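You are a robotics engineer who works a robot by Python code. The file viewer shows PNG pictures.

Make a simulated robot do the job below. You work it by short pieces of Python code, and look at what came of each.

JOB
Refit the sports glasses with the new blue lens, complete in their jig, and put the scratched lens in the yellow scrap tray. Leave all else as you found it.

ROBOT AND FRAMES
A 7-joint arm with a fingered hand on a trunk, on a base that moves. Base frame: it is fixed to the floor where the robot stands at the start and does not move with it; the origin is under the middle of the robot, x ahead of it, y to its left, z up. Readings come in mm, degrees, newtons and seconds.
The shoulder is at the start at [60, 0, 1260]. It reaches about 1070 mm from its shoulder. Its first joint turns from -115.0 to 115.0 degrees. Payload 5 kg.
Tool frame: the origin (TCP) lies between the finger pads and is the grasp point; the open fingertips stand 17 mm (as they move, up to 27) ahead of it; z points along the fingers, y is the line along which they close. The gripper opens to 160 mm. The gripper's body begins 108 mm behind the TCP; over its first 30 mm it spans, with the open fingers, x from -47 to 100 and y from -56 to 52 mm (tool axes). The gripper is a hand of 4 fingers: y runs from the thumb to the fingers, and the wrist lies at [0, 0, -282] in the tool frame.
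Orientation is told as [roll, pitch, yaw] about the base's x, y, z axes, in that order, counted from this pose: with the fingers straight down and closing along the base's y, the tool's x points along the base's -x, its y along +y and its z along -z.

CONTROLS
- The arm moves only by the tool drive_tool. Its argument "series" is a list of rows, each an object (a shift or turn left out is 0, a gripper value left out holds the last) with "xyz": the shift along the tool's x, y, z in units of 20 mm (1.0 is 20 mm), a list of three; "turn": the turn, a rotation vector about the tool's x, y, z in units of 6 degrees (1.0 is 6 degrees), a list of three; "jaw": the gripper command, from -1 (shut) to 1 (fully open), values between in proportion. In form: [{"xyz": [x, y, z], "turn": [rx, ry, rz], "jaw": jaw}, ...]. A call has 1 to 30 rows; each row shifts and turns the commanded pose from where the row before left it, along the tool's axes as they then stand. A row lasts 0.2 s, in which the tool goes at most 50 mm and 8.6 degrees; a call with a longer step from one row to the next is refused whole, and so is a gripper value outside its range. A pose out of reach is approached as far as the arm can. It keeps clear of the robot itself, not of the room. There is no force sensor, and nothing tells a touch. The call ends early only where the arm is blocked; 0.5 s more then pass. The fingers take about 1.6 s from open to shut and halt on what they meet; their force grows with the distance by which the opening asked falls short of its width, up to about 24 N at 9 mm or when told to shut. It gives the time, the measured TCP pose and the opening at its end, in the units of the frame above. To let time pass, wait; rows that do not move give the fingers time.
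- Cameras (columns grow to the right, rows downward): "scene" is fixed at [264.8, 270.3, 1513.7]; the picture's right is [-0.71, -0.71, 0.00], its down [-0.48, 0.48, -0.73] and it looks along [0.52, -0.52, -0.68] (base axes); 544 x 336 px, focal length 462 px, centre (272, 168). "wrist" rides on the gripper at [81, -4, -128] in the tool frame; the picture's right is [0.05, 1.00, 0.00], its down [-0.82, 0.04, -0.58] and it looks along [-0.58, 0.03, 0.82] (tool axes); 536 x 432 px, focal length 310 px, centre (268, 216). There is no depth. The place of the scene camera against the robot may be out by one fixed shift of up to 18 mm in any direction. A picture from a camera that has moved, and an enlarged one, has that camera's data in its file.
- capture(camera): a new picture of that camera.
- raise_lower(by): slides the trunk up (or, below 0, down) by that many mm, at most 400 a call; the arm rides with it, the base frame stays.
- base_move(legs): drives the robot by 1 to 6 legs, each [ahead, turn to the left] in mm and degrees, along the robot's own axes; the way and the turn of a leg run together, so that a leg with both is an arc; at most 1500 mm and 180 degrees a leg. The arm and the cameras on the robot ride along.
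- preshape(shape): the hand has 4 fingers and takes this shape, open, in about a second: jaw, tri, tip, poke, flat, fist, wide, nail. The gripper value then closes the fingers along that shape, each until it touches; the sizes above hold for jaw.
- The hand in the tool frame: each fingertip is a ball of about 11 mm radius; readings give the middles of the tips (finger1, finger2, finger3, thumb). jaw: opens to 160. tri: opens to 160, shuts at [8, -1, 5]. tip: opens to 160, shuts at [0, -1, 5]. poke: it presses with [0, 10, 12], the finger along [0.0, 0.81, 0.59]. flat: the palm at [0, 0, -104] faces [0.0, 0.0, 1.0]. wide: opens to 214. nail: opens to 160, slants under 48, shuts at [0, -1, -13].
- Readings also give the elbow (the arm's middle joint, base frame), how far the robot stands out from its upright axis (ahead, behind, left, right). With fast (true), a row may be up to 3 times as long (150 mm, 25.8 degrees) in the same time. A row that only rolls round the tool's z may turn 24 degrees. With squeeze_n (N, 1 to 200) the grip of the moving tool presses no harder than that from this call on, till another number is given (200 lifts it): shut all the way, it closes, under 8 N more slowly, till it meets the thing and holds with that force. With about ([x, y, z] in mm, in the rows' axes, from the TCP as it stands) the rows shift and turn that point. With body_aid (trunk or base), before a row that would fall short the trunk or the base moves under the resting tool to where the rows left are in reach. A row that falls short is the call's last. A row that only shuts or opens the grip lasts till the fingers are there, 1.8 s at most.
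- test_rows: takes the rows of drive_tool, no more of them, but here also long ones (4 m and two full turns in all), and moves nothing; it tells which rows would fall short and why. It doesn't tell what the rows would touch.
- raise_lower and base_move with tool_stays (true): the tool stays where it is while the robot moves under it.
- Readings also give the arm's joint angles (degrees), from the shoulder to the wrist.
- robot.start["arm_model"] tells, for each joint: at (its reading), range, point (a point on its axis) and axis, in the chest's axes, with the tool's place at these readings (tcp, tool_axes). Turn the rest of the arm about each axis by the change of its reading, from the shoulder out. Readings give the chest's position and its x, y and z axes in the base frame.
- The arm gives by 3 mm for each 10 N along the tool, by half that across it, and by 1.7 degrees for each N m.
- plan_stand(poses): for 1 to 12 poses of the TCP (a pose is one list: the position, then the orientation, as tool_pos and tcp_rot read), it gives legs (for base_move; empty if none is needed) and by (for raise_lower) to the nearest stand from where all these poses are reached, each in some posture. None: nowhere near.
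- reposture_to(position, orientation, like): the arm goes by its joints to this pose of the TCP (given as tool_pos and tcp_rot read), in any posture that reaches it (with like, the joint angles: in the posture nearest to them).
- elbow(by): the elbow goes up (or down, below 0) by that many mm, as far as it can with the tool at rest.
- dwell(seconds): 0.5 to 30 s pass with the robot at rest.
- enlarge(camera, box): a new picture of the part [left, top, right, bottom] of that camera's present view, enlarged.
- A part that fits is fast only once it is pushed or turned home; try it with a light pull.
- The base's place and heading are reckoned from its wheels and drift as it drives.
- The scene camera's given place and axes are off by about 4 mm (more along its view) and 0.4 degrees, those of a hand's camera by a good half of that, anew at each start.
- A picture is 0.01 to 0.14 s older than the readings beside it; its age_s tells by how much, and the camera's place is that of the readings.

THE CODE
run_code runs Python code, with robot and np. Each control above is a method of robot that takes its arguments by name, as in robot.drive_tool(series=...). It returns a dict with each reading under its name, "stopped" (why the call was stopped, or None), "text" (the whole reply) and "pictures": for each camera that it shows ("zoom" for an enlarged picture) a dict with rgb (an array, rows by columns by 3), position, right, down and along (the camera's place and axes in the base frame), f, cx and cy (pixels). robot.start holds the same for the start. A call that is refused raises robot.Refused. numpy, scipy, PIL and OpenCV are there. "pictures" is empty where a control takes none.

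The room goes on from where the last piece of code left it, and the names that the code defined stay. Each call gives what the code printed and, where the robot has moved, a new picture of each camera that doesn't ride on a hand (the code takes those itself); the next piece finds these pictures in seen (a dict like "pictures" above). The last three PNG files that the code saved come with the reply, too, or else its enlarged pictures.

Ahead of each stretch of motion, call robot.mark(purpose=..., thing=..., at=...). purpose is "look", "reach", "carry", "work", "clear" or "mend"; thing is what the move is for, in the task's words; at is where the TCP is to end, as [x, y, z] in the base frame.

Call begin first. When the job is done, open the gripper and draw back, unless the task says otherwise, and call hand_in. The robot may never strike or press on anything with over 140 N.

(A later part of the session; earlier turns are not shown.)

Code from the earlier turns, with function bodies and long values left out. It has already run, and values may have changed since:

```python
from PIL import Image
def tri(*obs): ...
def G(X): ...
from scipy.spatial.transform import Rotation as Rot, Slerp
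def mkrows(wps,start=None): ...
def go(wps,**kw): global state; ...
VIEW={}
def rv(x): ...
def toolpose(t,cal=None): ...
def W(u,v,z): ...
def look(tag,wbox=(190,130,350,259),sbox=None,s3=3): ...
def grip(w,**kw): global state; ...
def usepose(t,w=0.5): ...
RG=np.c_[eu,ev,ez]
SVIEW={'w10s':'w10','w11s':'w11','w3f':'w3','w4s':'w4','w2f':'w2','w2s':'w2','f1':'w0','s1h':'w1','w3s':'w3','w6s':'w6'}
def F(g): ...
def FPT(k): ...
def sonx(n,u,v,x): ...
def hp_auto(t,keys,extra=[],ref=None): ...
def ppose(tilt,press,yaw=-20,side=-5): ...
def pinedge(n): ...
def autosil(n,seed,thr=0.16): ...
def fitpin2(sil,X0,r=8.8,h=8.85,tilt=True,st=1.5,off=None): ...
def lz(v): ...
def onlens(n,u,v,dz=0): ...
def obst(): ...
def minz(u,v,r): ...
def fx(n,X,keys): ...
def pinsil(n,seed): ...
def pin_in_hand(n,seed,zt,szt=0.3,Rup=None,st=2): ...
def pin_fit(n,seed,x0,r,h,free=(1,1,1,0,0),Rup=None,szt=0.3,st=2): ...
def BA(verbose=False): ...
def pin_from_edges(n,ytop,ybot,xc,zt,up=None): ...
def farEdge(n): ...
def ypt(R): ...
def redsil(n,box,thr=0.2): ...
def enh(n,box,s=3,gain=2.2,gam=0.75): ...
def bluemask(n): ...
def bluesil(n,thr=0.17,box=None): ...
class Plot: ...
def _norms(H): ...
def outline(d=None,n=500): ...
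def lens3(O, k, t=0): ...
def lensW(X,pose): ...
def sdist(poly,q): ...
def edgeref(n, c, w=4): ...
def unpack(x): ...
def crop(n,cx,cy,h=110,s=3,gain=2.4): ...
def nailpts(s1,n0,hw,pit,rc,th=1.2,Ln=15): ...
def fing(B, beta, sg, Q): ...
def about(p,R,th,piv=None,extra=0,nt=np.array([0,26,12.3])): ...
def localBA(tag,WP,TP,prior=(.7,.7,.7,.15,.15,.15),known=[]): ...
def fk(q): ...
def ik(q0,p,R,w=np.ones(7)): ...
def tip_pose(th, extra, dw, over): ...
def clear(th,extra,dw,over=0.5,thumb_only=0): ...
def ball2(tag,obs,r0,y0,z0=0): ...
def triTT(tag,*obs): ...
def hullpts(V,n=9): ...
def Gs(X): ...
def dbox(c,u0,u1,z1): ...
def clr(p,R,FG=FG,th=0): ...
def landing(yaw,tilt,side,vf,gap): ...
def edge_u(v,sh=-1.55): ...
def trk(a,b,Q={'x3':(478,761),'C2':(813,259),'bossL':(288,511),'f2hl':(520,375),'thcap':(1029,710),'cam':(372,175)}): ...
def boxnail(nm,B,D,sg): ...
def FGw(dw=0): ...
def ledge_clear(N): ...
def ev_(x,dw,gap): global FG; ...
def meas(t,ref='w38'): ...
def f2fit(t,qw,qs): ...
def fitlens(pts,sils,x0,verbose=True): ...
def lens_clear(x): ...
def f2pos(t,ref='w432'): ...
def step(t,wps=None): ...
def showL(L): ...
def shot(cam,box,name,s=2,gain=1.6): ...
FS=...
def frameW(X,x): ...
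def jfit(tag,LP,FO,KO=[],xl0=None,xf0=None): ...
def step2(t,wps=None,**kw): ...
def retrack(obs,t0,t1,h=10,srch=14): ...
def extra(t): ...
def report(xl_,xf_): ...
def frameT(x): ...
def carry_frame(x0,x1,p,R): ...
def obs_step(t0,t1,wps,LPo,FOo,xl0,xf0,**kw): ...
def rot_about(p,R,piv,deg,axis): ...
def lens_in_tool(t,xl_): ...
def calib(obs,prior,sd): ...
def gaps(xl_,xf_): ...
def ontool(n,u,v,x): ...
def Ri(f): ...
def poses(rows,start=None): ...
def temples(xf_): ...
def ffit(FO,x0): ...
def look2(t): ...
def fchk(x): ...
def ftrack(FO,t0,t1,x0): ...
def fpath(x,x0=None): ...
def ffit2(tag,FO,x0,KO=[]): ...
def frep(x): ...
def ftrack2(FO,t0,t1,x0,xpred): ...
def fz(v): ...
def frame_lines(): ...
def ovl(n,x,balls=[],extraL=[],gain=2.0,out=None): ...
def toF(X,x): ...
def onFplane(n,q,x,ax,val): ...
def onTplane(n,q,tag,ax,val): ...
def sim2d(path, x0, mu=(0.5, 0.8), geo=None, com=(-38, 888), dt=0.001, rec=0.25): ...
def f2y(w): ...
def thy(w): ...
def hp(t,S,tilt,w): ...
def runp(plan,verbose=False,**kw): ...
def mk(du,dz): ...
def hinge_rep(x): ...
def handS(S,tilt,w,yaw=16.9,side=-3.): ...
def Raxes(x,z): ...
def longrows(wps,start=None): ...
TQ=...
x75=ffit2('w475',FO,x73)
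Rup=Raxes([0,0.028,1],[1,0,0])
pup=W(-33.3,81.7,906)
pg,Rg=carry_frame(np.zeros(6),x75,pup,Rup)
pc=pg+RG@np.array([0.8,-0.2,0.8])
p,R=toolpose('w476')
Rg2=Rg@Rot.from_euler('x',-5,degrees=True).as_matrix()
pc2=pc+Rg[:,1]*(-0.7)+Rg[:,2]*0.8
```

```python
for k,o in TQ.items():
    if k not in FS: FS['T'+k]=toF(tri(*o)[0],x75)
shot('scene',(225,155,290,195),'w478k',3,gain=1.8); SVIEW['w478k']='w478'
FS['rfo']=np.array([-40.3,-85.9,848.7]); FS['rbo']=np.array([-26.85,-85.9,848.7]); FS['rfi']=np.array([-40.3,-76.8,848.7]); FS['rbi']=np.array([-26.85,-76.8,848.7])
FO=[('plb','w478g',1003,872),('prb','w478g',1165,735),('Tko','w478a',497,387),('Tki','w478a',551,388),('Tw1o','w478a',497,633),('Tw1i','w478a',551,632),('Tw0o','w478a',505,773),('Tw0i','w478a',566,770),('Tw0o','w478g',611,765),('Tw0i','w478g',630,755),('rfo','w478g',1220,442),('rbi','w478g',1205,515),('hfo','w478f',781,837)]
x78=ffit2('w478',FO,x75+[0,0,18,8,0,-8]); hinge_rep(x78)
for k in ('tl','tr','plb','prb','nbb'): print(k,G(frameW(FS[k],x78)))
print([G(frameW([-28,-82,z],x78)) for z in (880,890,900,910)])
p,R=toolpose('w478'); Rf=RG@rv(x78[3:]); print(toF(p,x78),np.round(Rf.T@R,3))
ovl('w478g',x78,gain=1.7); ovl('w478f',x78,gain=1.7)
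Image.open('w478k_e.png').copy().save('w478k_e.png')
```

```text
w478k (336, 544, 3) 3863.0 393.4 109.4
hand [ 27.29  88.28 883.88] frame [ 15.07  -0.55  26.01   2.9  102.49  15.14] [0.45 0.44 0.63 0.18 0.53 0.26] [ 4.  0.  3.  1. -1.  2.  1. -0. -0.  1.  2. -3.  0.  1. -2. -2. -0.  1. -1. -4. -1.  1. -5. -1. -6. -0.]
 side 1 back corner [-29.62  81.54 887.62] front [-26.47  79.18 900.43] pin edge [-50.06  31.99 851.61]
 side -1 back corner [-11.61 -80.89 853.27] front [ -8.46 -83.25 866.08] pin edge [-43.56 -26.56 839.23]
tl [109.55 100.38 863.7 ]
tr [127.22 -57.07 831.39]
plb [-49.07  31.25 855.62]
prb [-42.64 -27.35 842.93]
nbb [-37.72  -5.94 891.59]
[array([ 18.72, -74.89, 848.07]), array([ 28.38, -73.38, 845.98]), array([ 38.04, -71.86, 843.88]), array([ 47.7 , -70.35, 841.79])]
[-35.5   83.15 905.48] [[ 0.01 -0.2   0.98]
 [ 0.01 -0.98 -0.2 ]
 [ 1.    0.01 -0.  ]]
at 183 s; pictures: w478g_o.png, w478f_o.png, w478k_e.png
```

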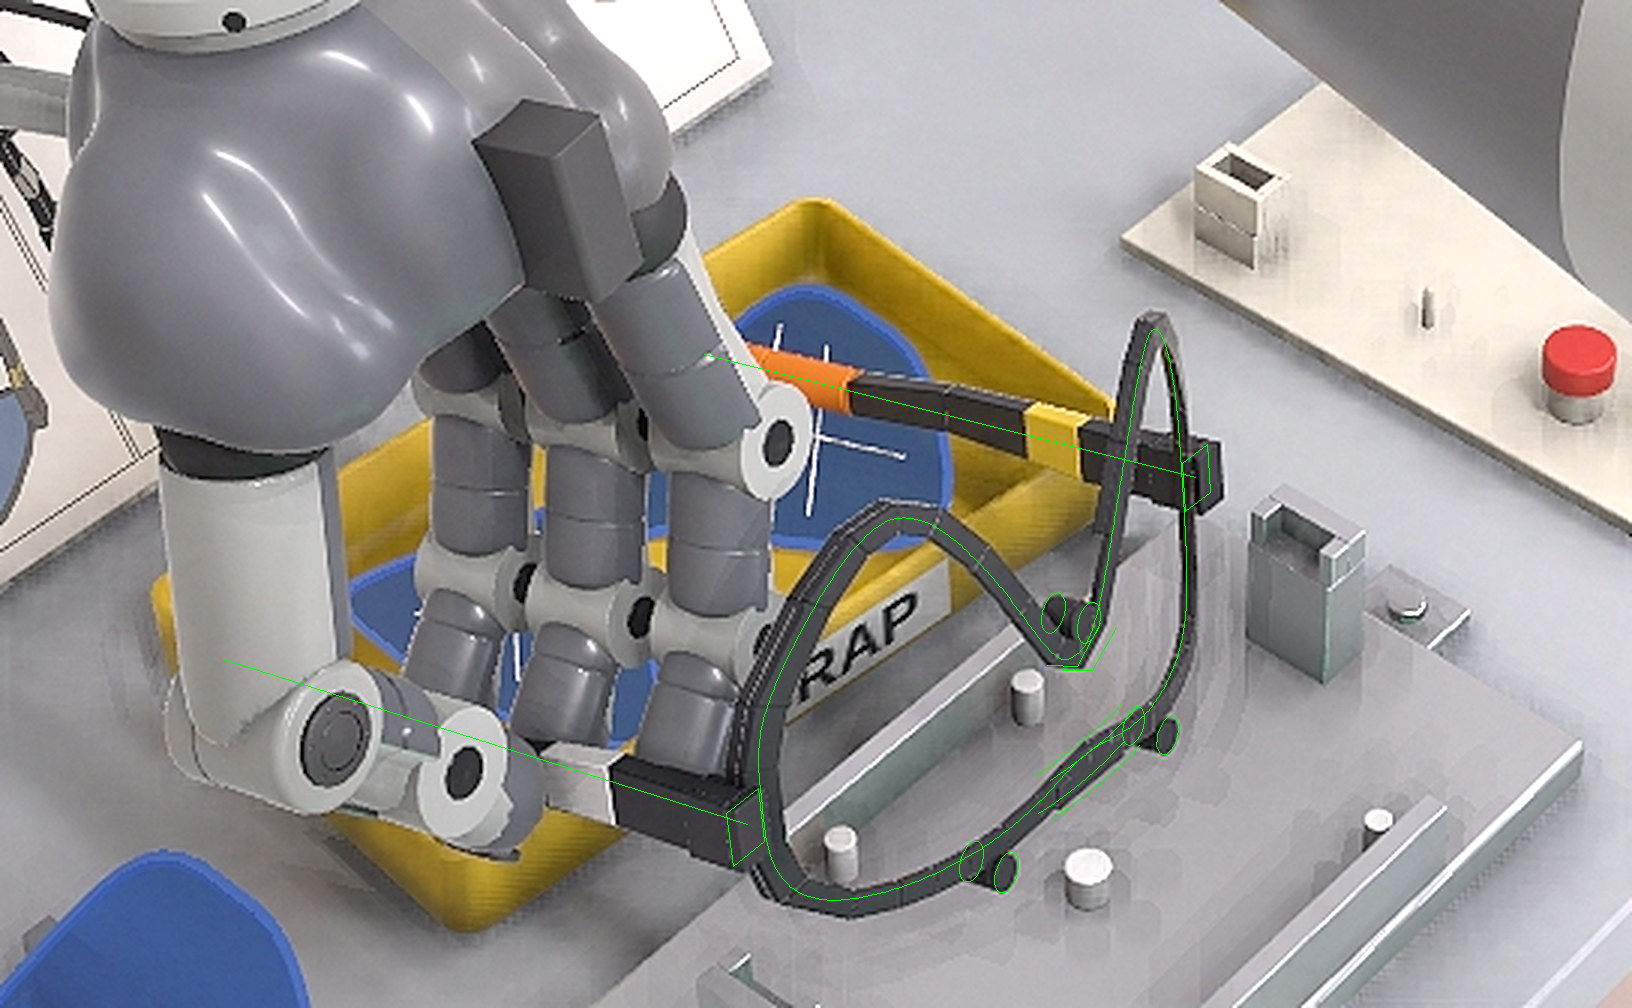

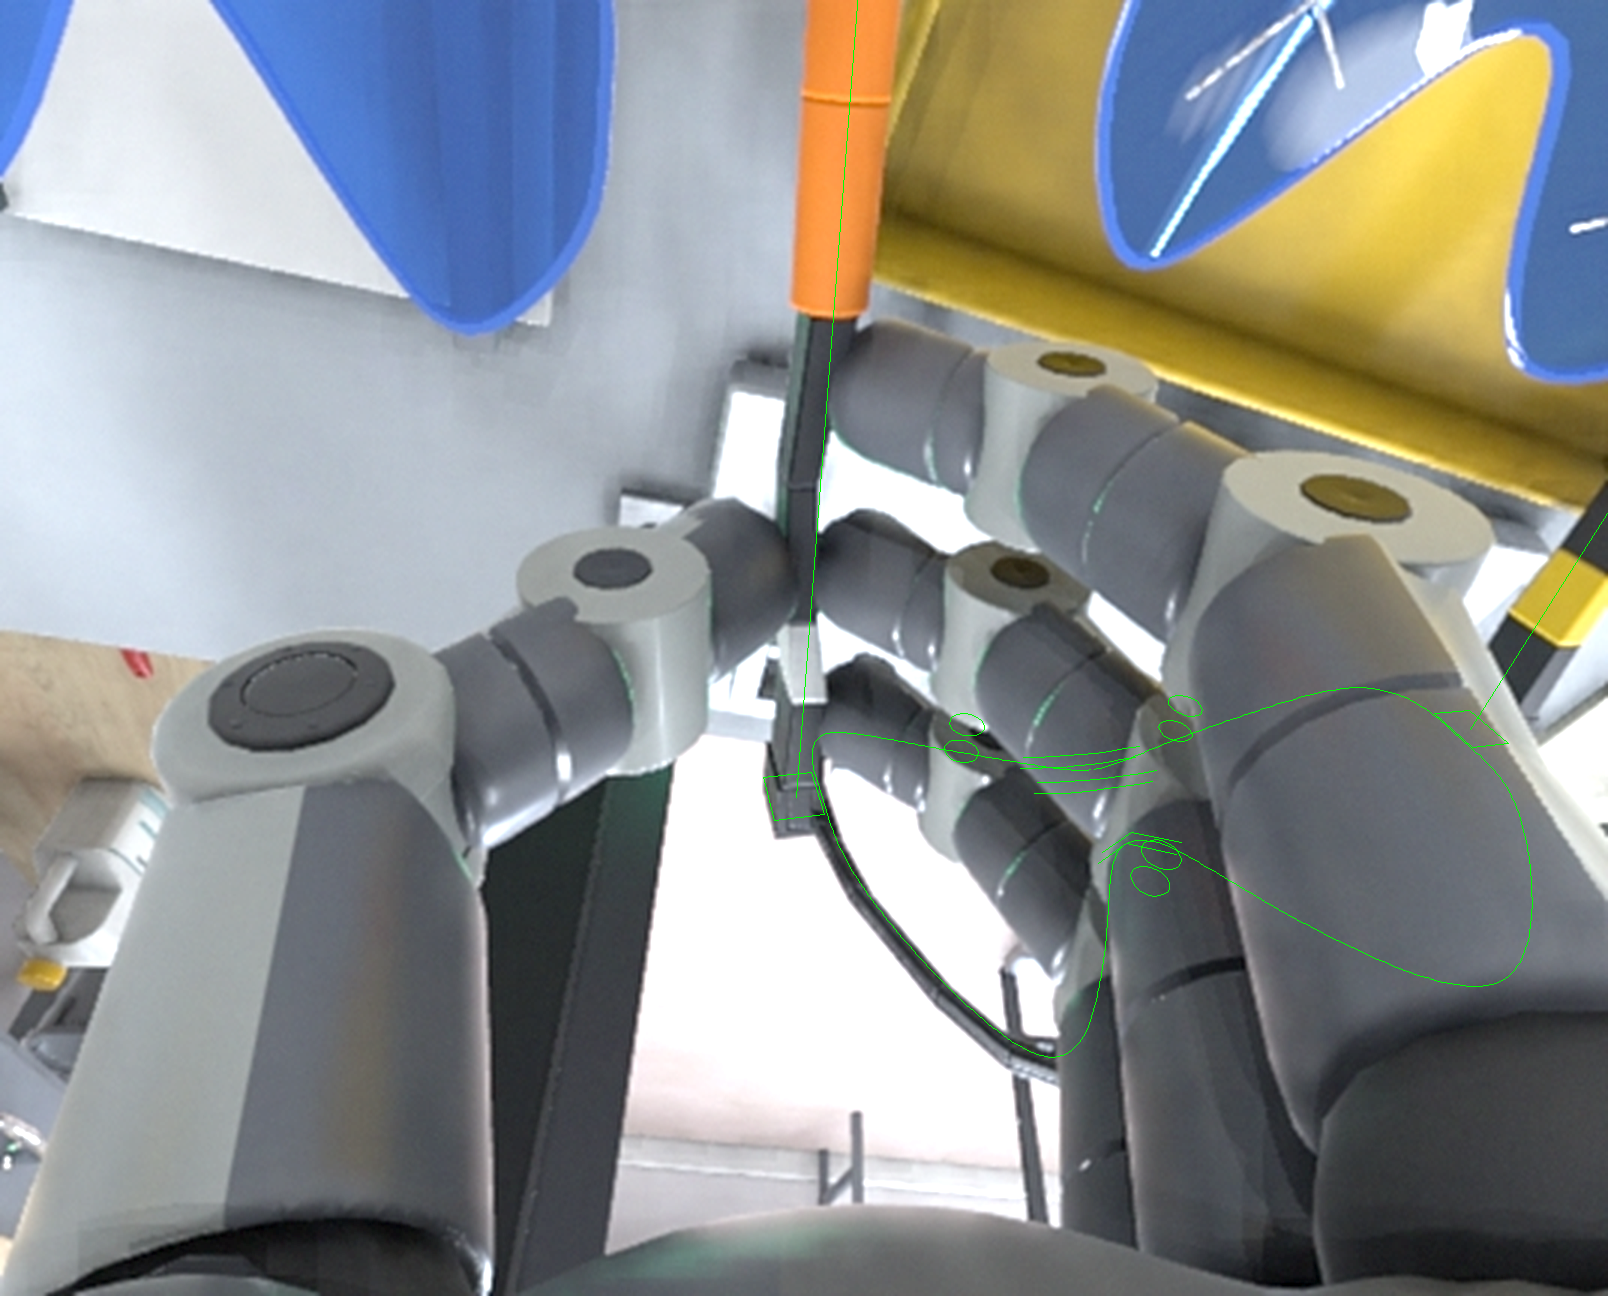

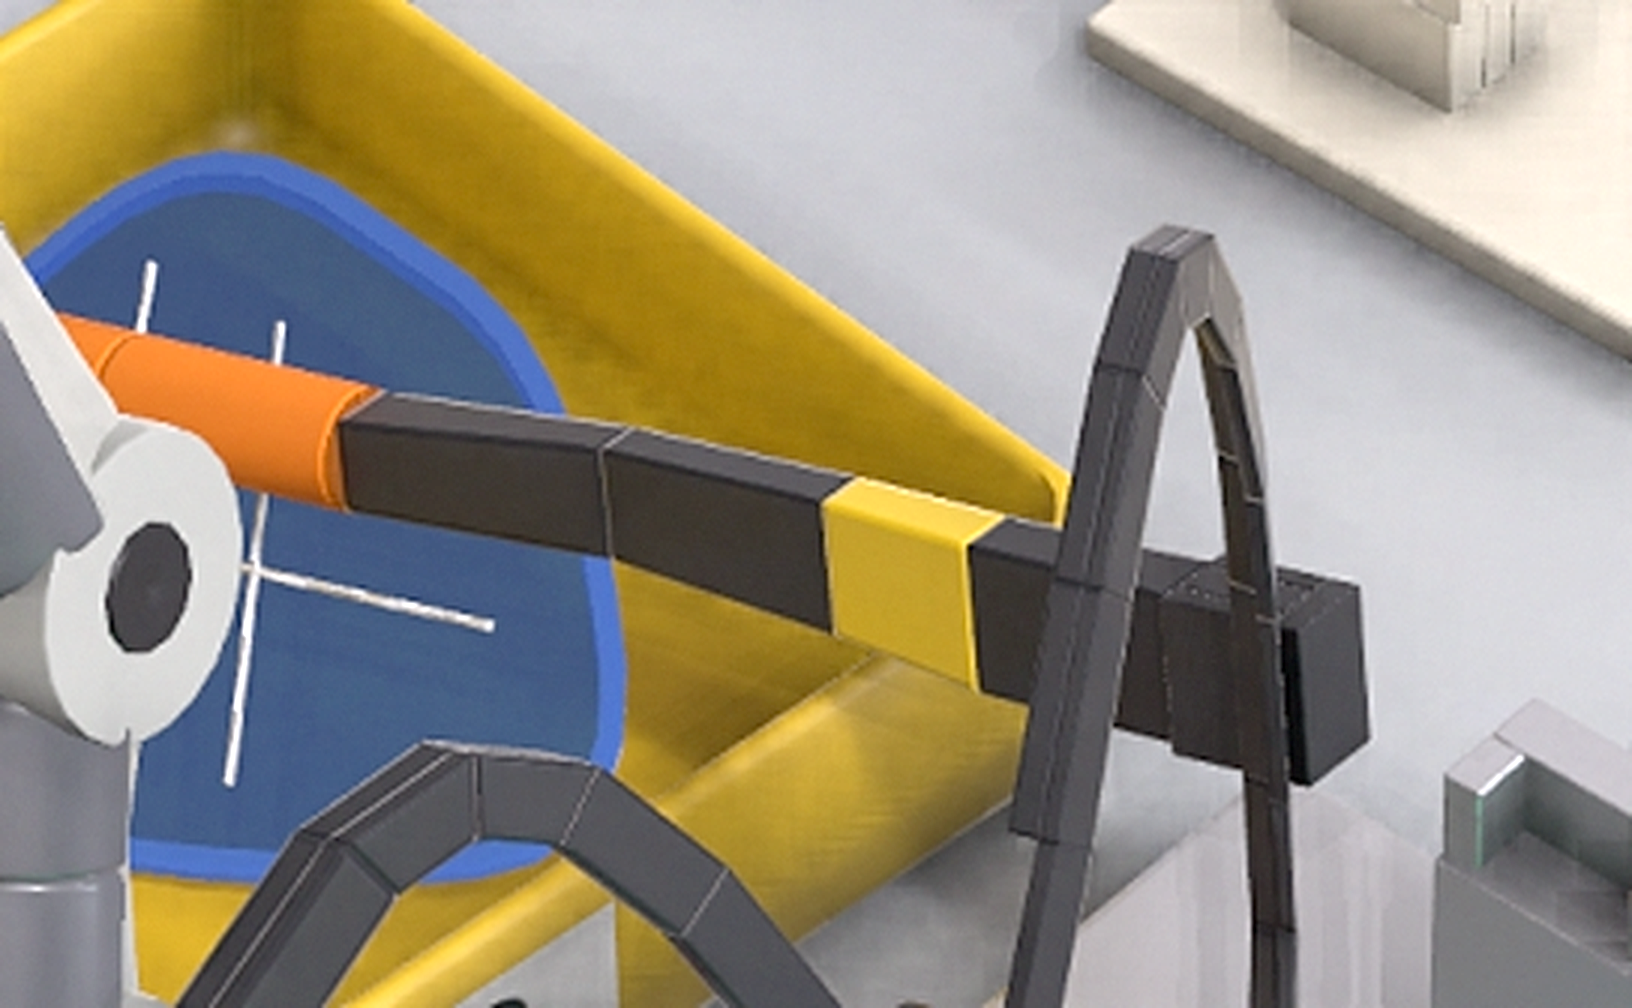

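```python
pU=W(-34.5,82.8,905.5); RU=Rup@Rot.from_euler('x',-7,degrees=True).as_matrix()
def hand_at(x): return carry_frame(np.zeros(6),np.array(x,float),pU,RU)
X1=[15,0,42,-1,88,6]; X2=[11,0,44,0,57,2]; X3=[4,0,38,0,27,0]; X4=[0,0,26,0,4,0]
wps=[(*hand_at(x),None,12) for x in (X1,X2,X3,X4)]
for w_ in wps: print(G(w_[0]))
rows,_=mkrows(wps); print(len(rows)); print(robot.test_rows(series=rows)['text'])
robot.mark(purpose='mend',thing='glasses frame',at=[float(a) for a in wps[-1][0]])
r=go(wps,squeeze_n=22); print(r['elbow'])
look('w479',wbox=(190,200,350,329)); usepose('w479')
shot('scene',(195,150,335,280),'w479g',3); SVIEW['w479g']='w479'
shot('wrist',(0,0,536,432),'w479f',3); VIEW['w479f']='w479'
for n in ('w479a.png','w479g_e.png','w479f_e.png'): Image.open(n).copy().save(n)
```

```text
[ 30.72  86.61 899.98]
[ 21.28  83.6  926.81]
[ -5.14  82.8  938.13]
[-30.62  82.8  931.47]
13
every row is in reach
fingertips at the last pose, as now bent (base frame): [[703.0, -74.0, 961.0], [701.0, -74.0, 931.0], [698.0, -77.0, 901.0], [697.0, -51.0, 930.0]]
t 186.8 stopped None pos [694.5 -63.7 931.3] rot [28.9, 85.7, -153.5] w 7.2 | err [-1.5, -0.59, -0.17] [-0.0, -0.01, -0.46]
  tips [[30.5, 10.7, 6.4], [-1.1, 9.1, 5.8], [-30.7, 11.1, 6.1], [-0.4, -13.2, 0.9]] 
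  q [68.3, 92.1, 26.1, 136.8, -17.6, -109.1, 68.9] chest [172.5, -0.9, 1258.0]
[390.9, -350.4, 1210.3]
w479a (432, 536, 3) 1039.8 261.3 53.6
w479g (336, 544, 3) 1193.0 290.1 46.5
w479f (432, 536, 3) 310.5 268.0 216.0
at 187 s; pictures: scene, w479a.png, w479g_e.png, w479f_e.png
```

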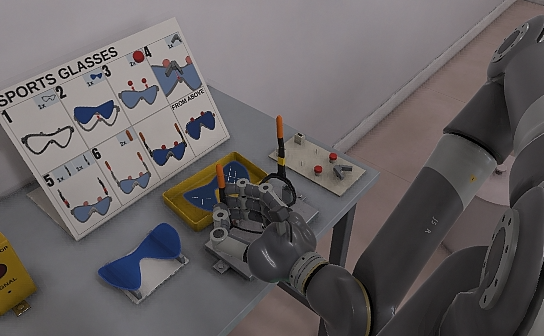

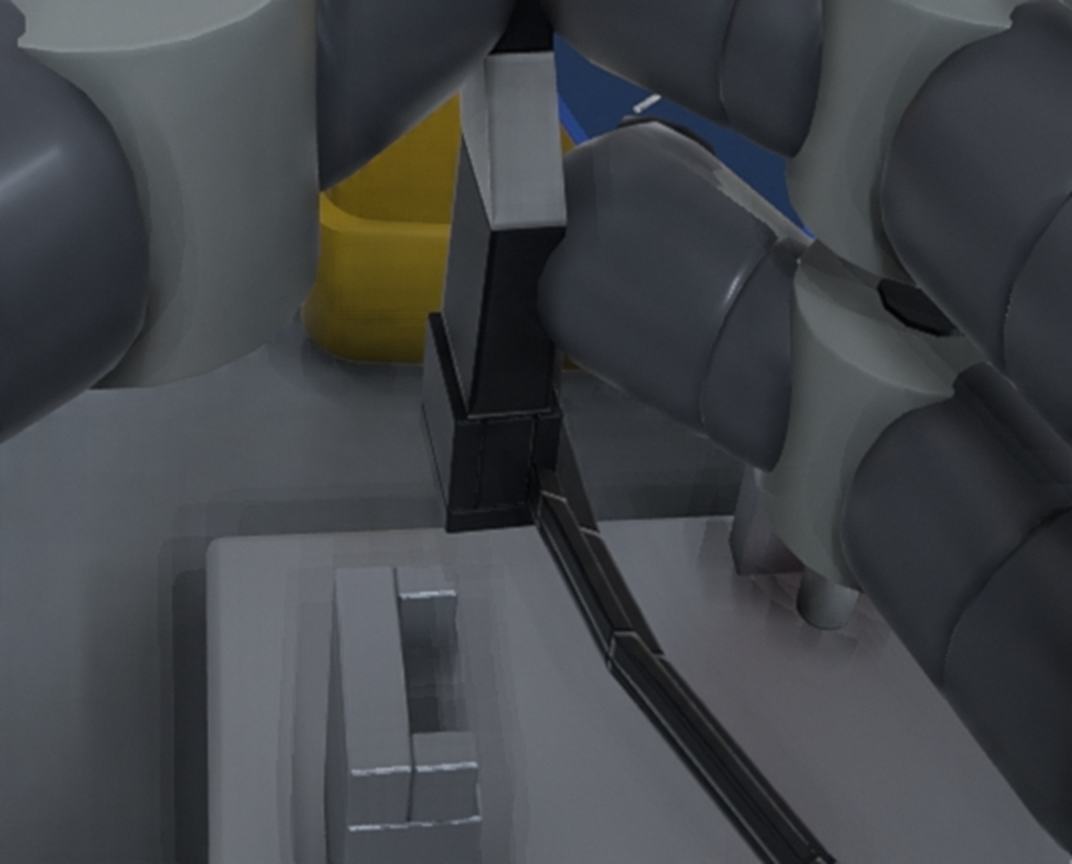

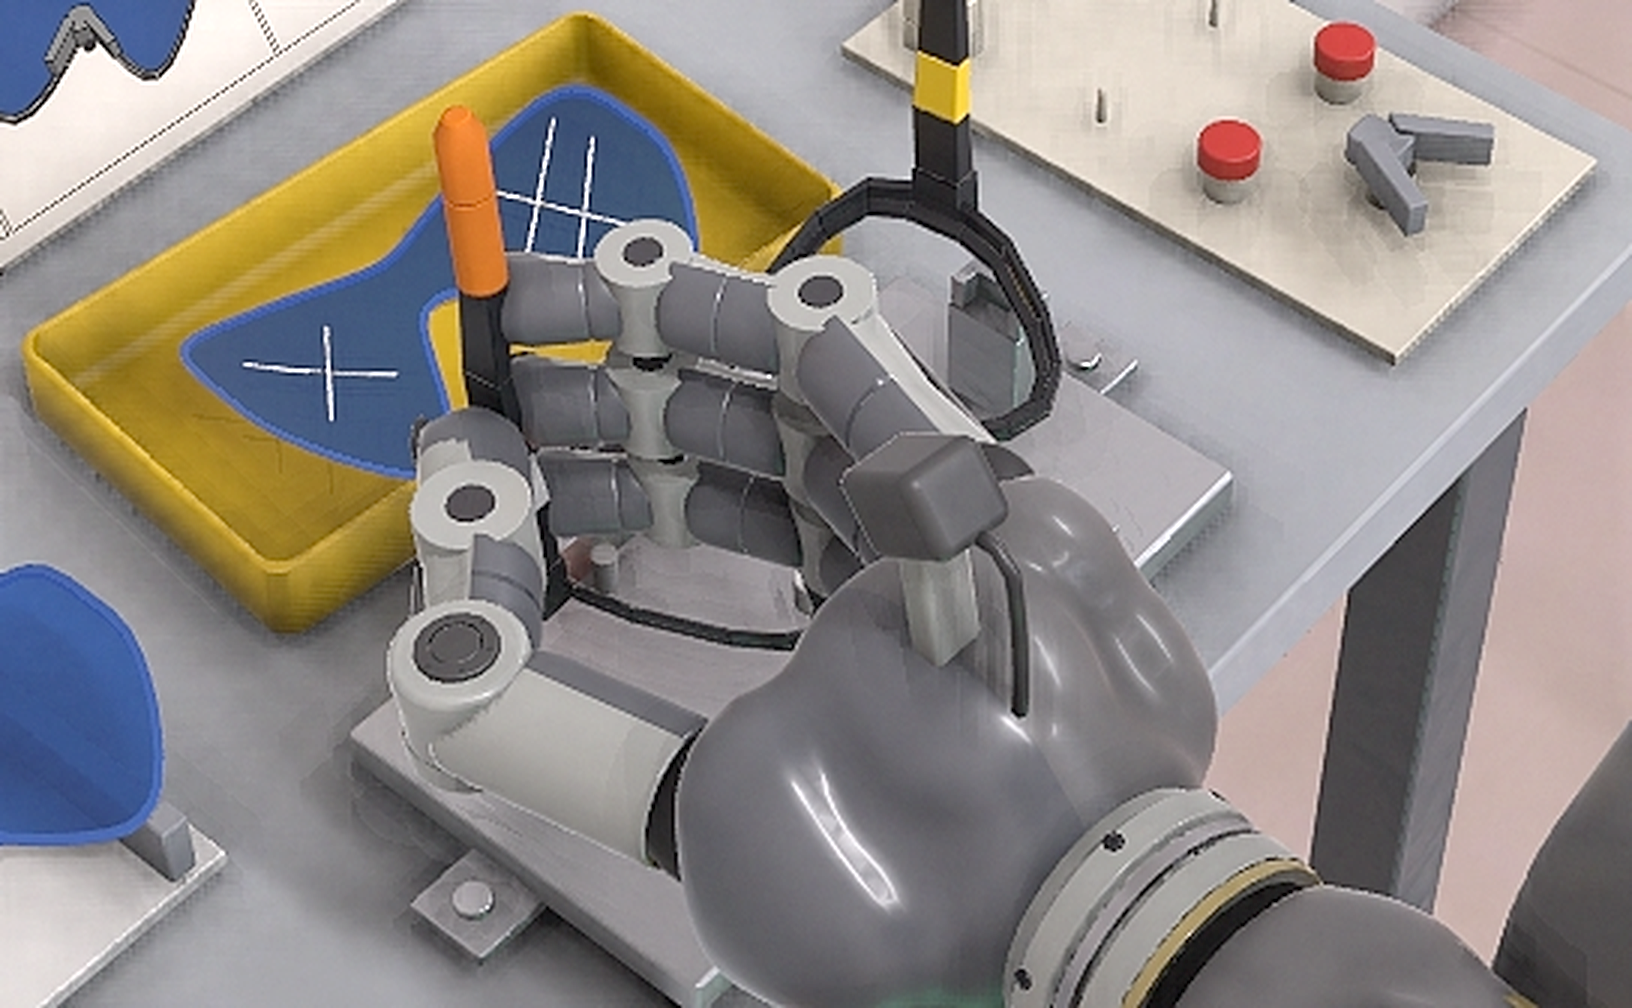

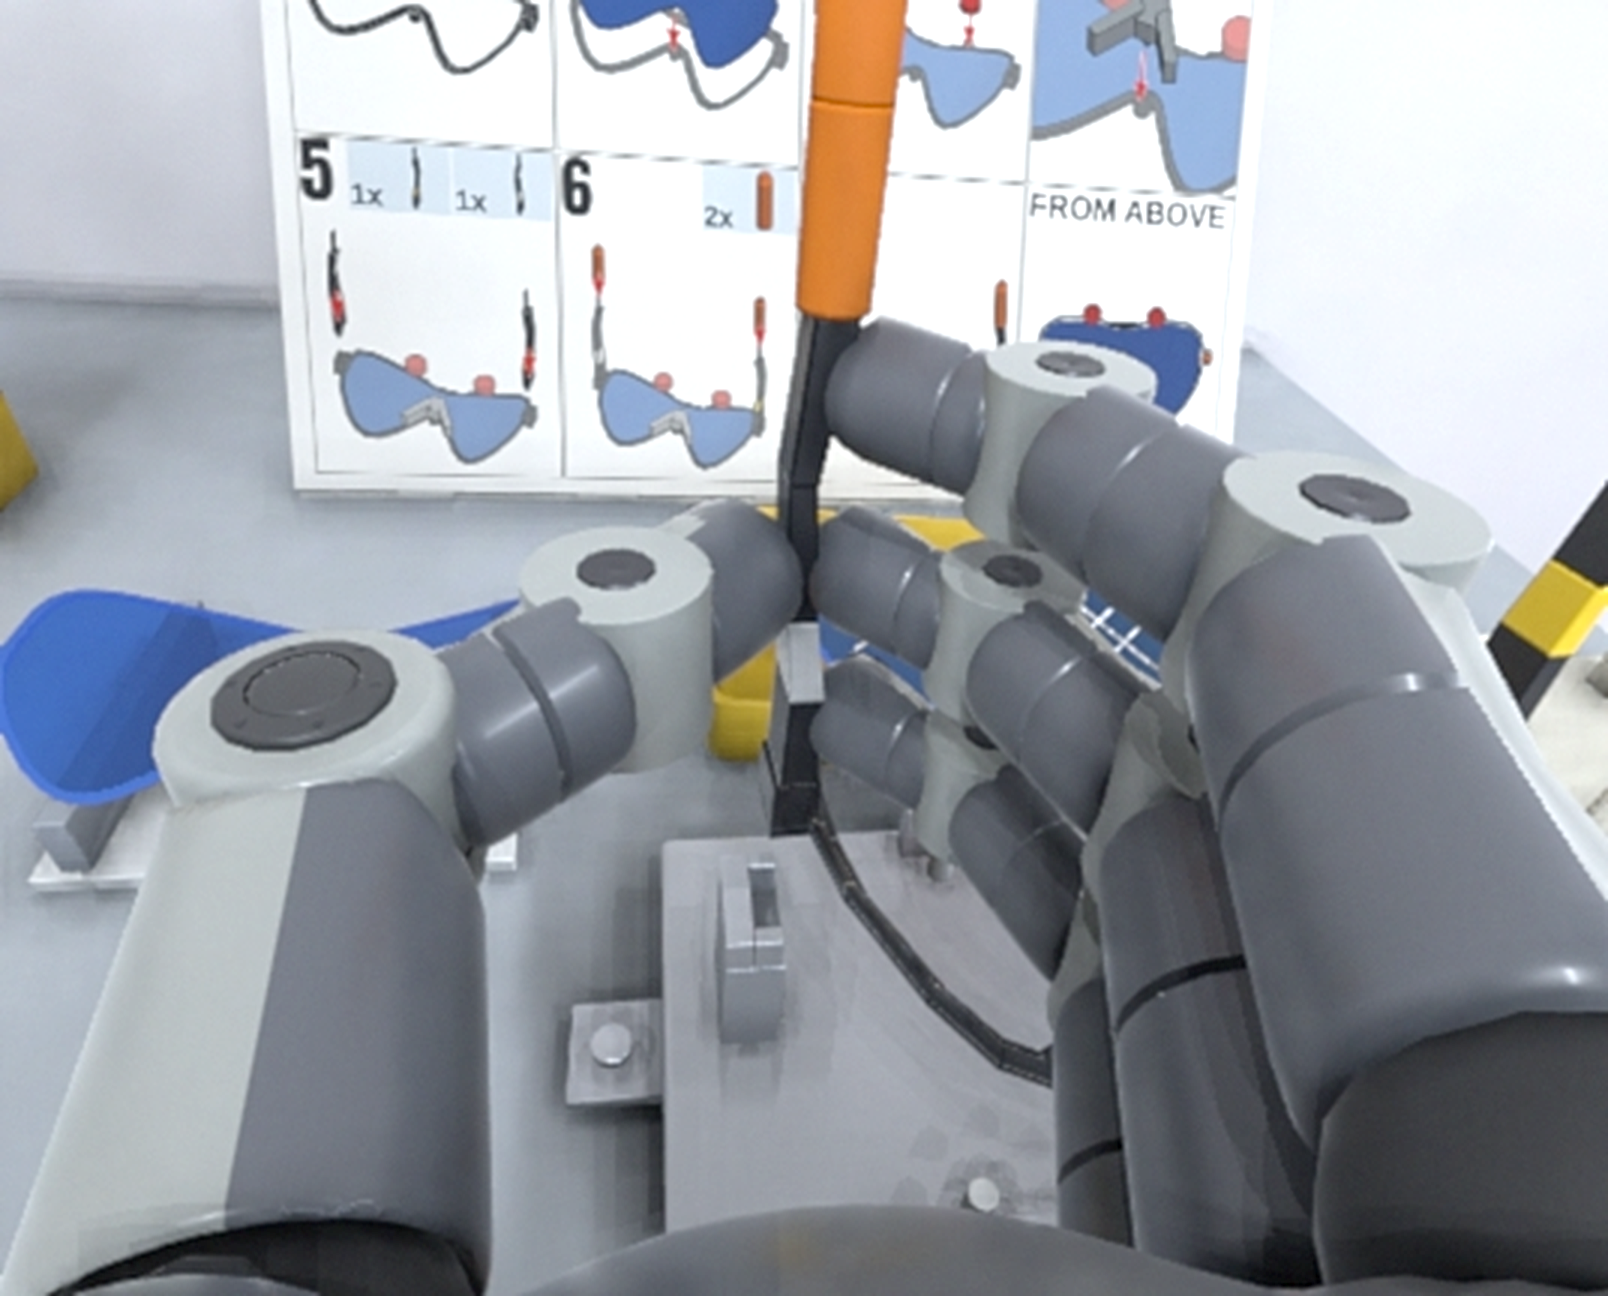

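```python
def lookU(t):
    look(t,wbox=(215,235,315,316)); usepose(t)
    shot('scene',(262,150,316,210),t+'r',3,gain=1.9); SVIEW[t+'r']=t
    shot('scene',(200,105,310,215),t+'t',3,gain=1.7); SVIEW[t+'t']=t
    shot('wrist',(436,150,536,250),t+'y',3,gain=1.9); VIEW[t+'y']=t
    shot('wrist',(215,235,315,335),t+'h',3,gain=2.2); VIEW[t+'h']=t
    for n in (t+'t_e.png',t+'r_e.png',t+'h_e.png'): Image.open(n).copy().save(n)
lookU('w480')
```

```text
w480a (432, 536, 3) 1656.0 284.0 -101.3
w480r (336, 544, 3) 2584.8 176.8 100.8
w480t (336, 544, 3) 1409.9 323.9 192.4
w480y (432, 536, 3) 1341.4 -621.8 285.1
w480h (432, 536, 3) 1341.4 281.0 -82.1
at 187 s; pictures: w480t_e.png, w480r_e.png, w480h_e.png
```

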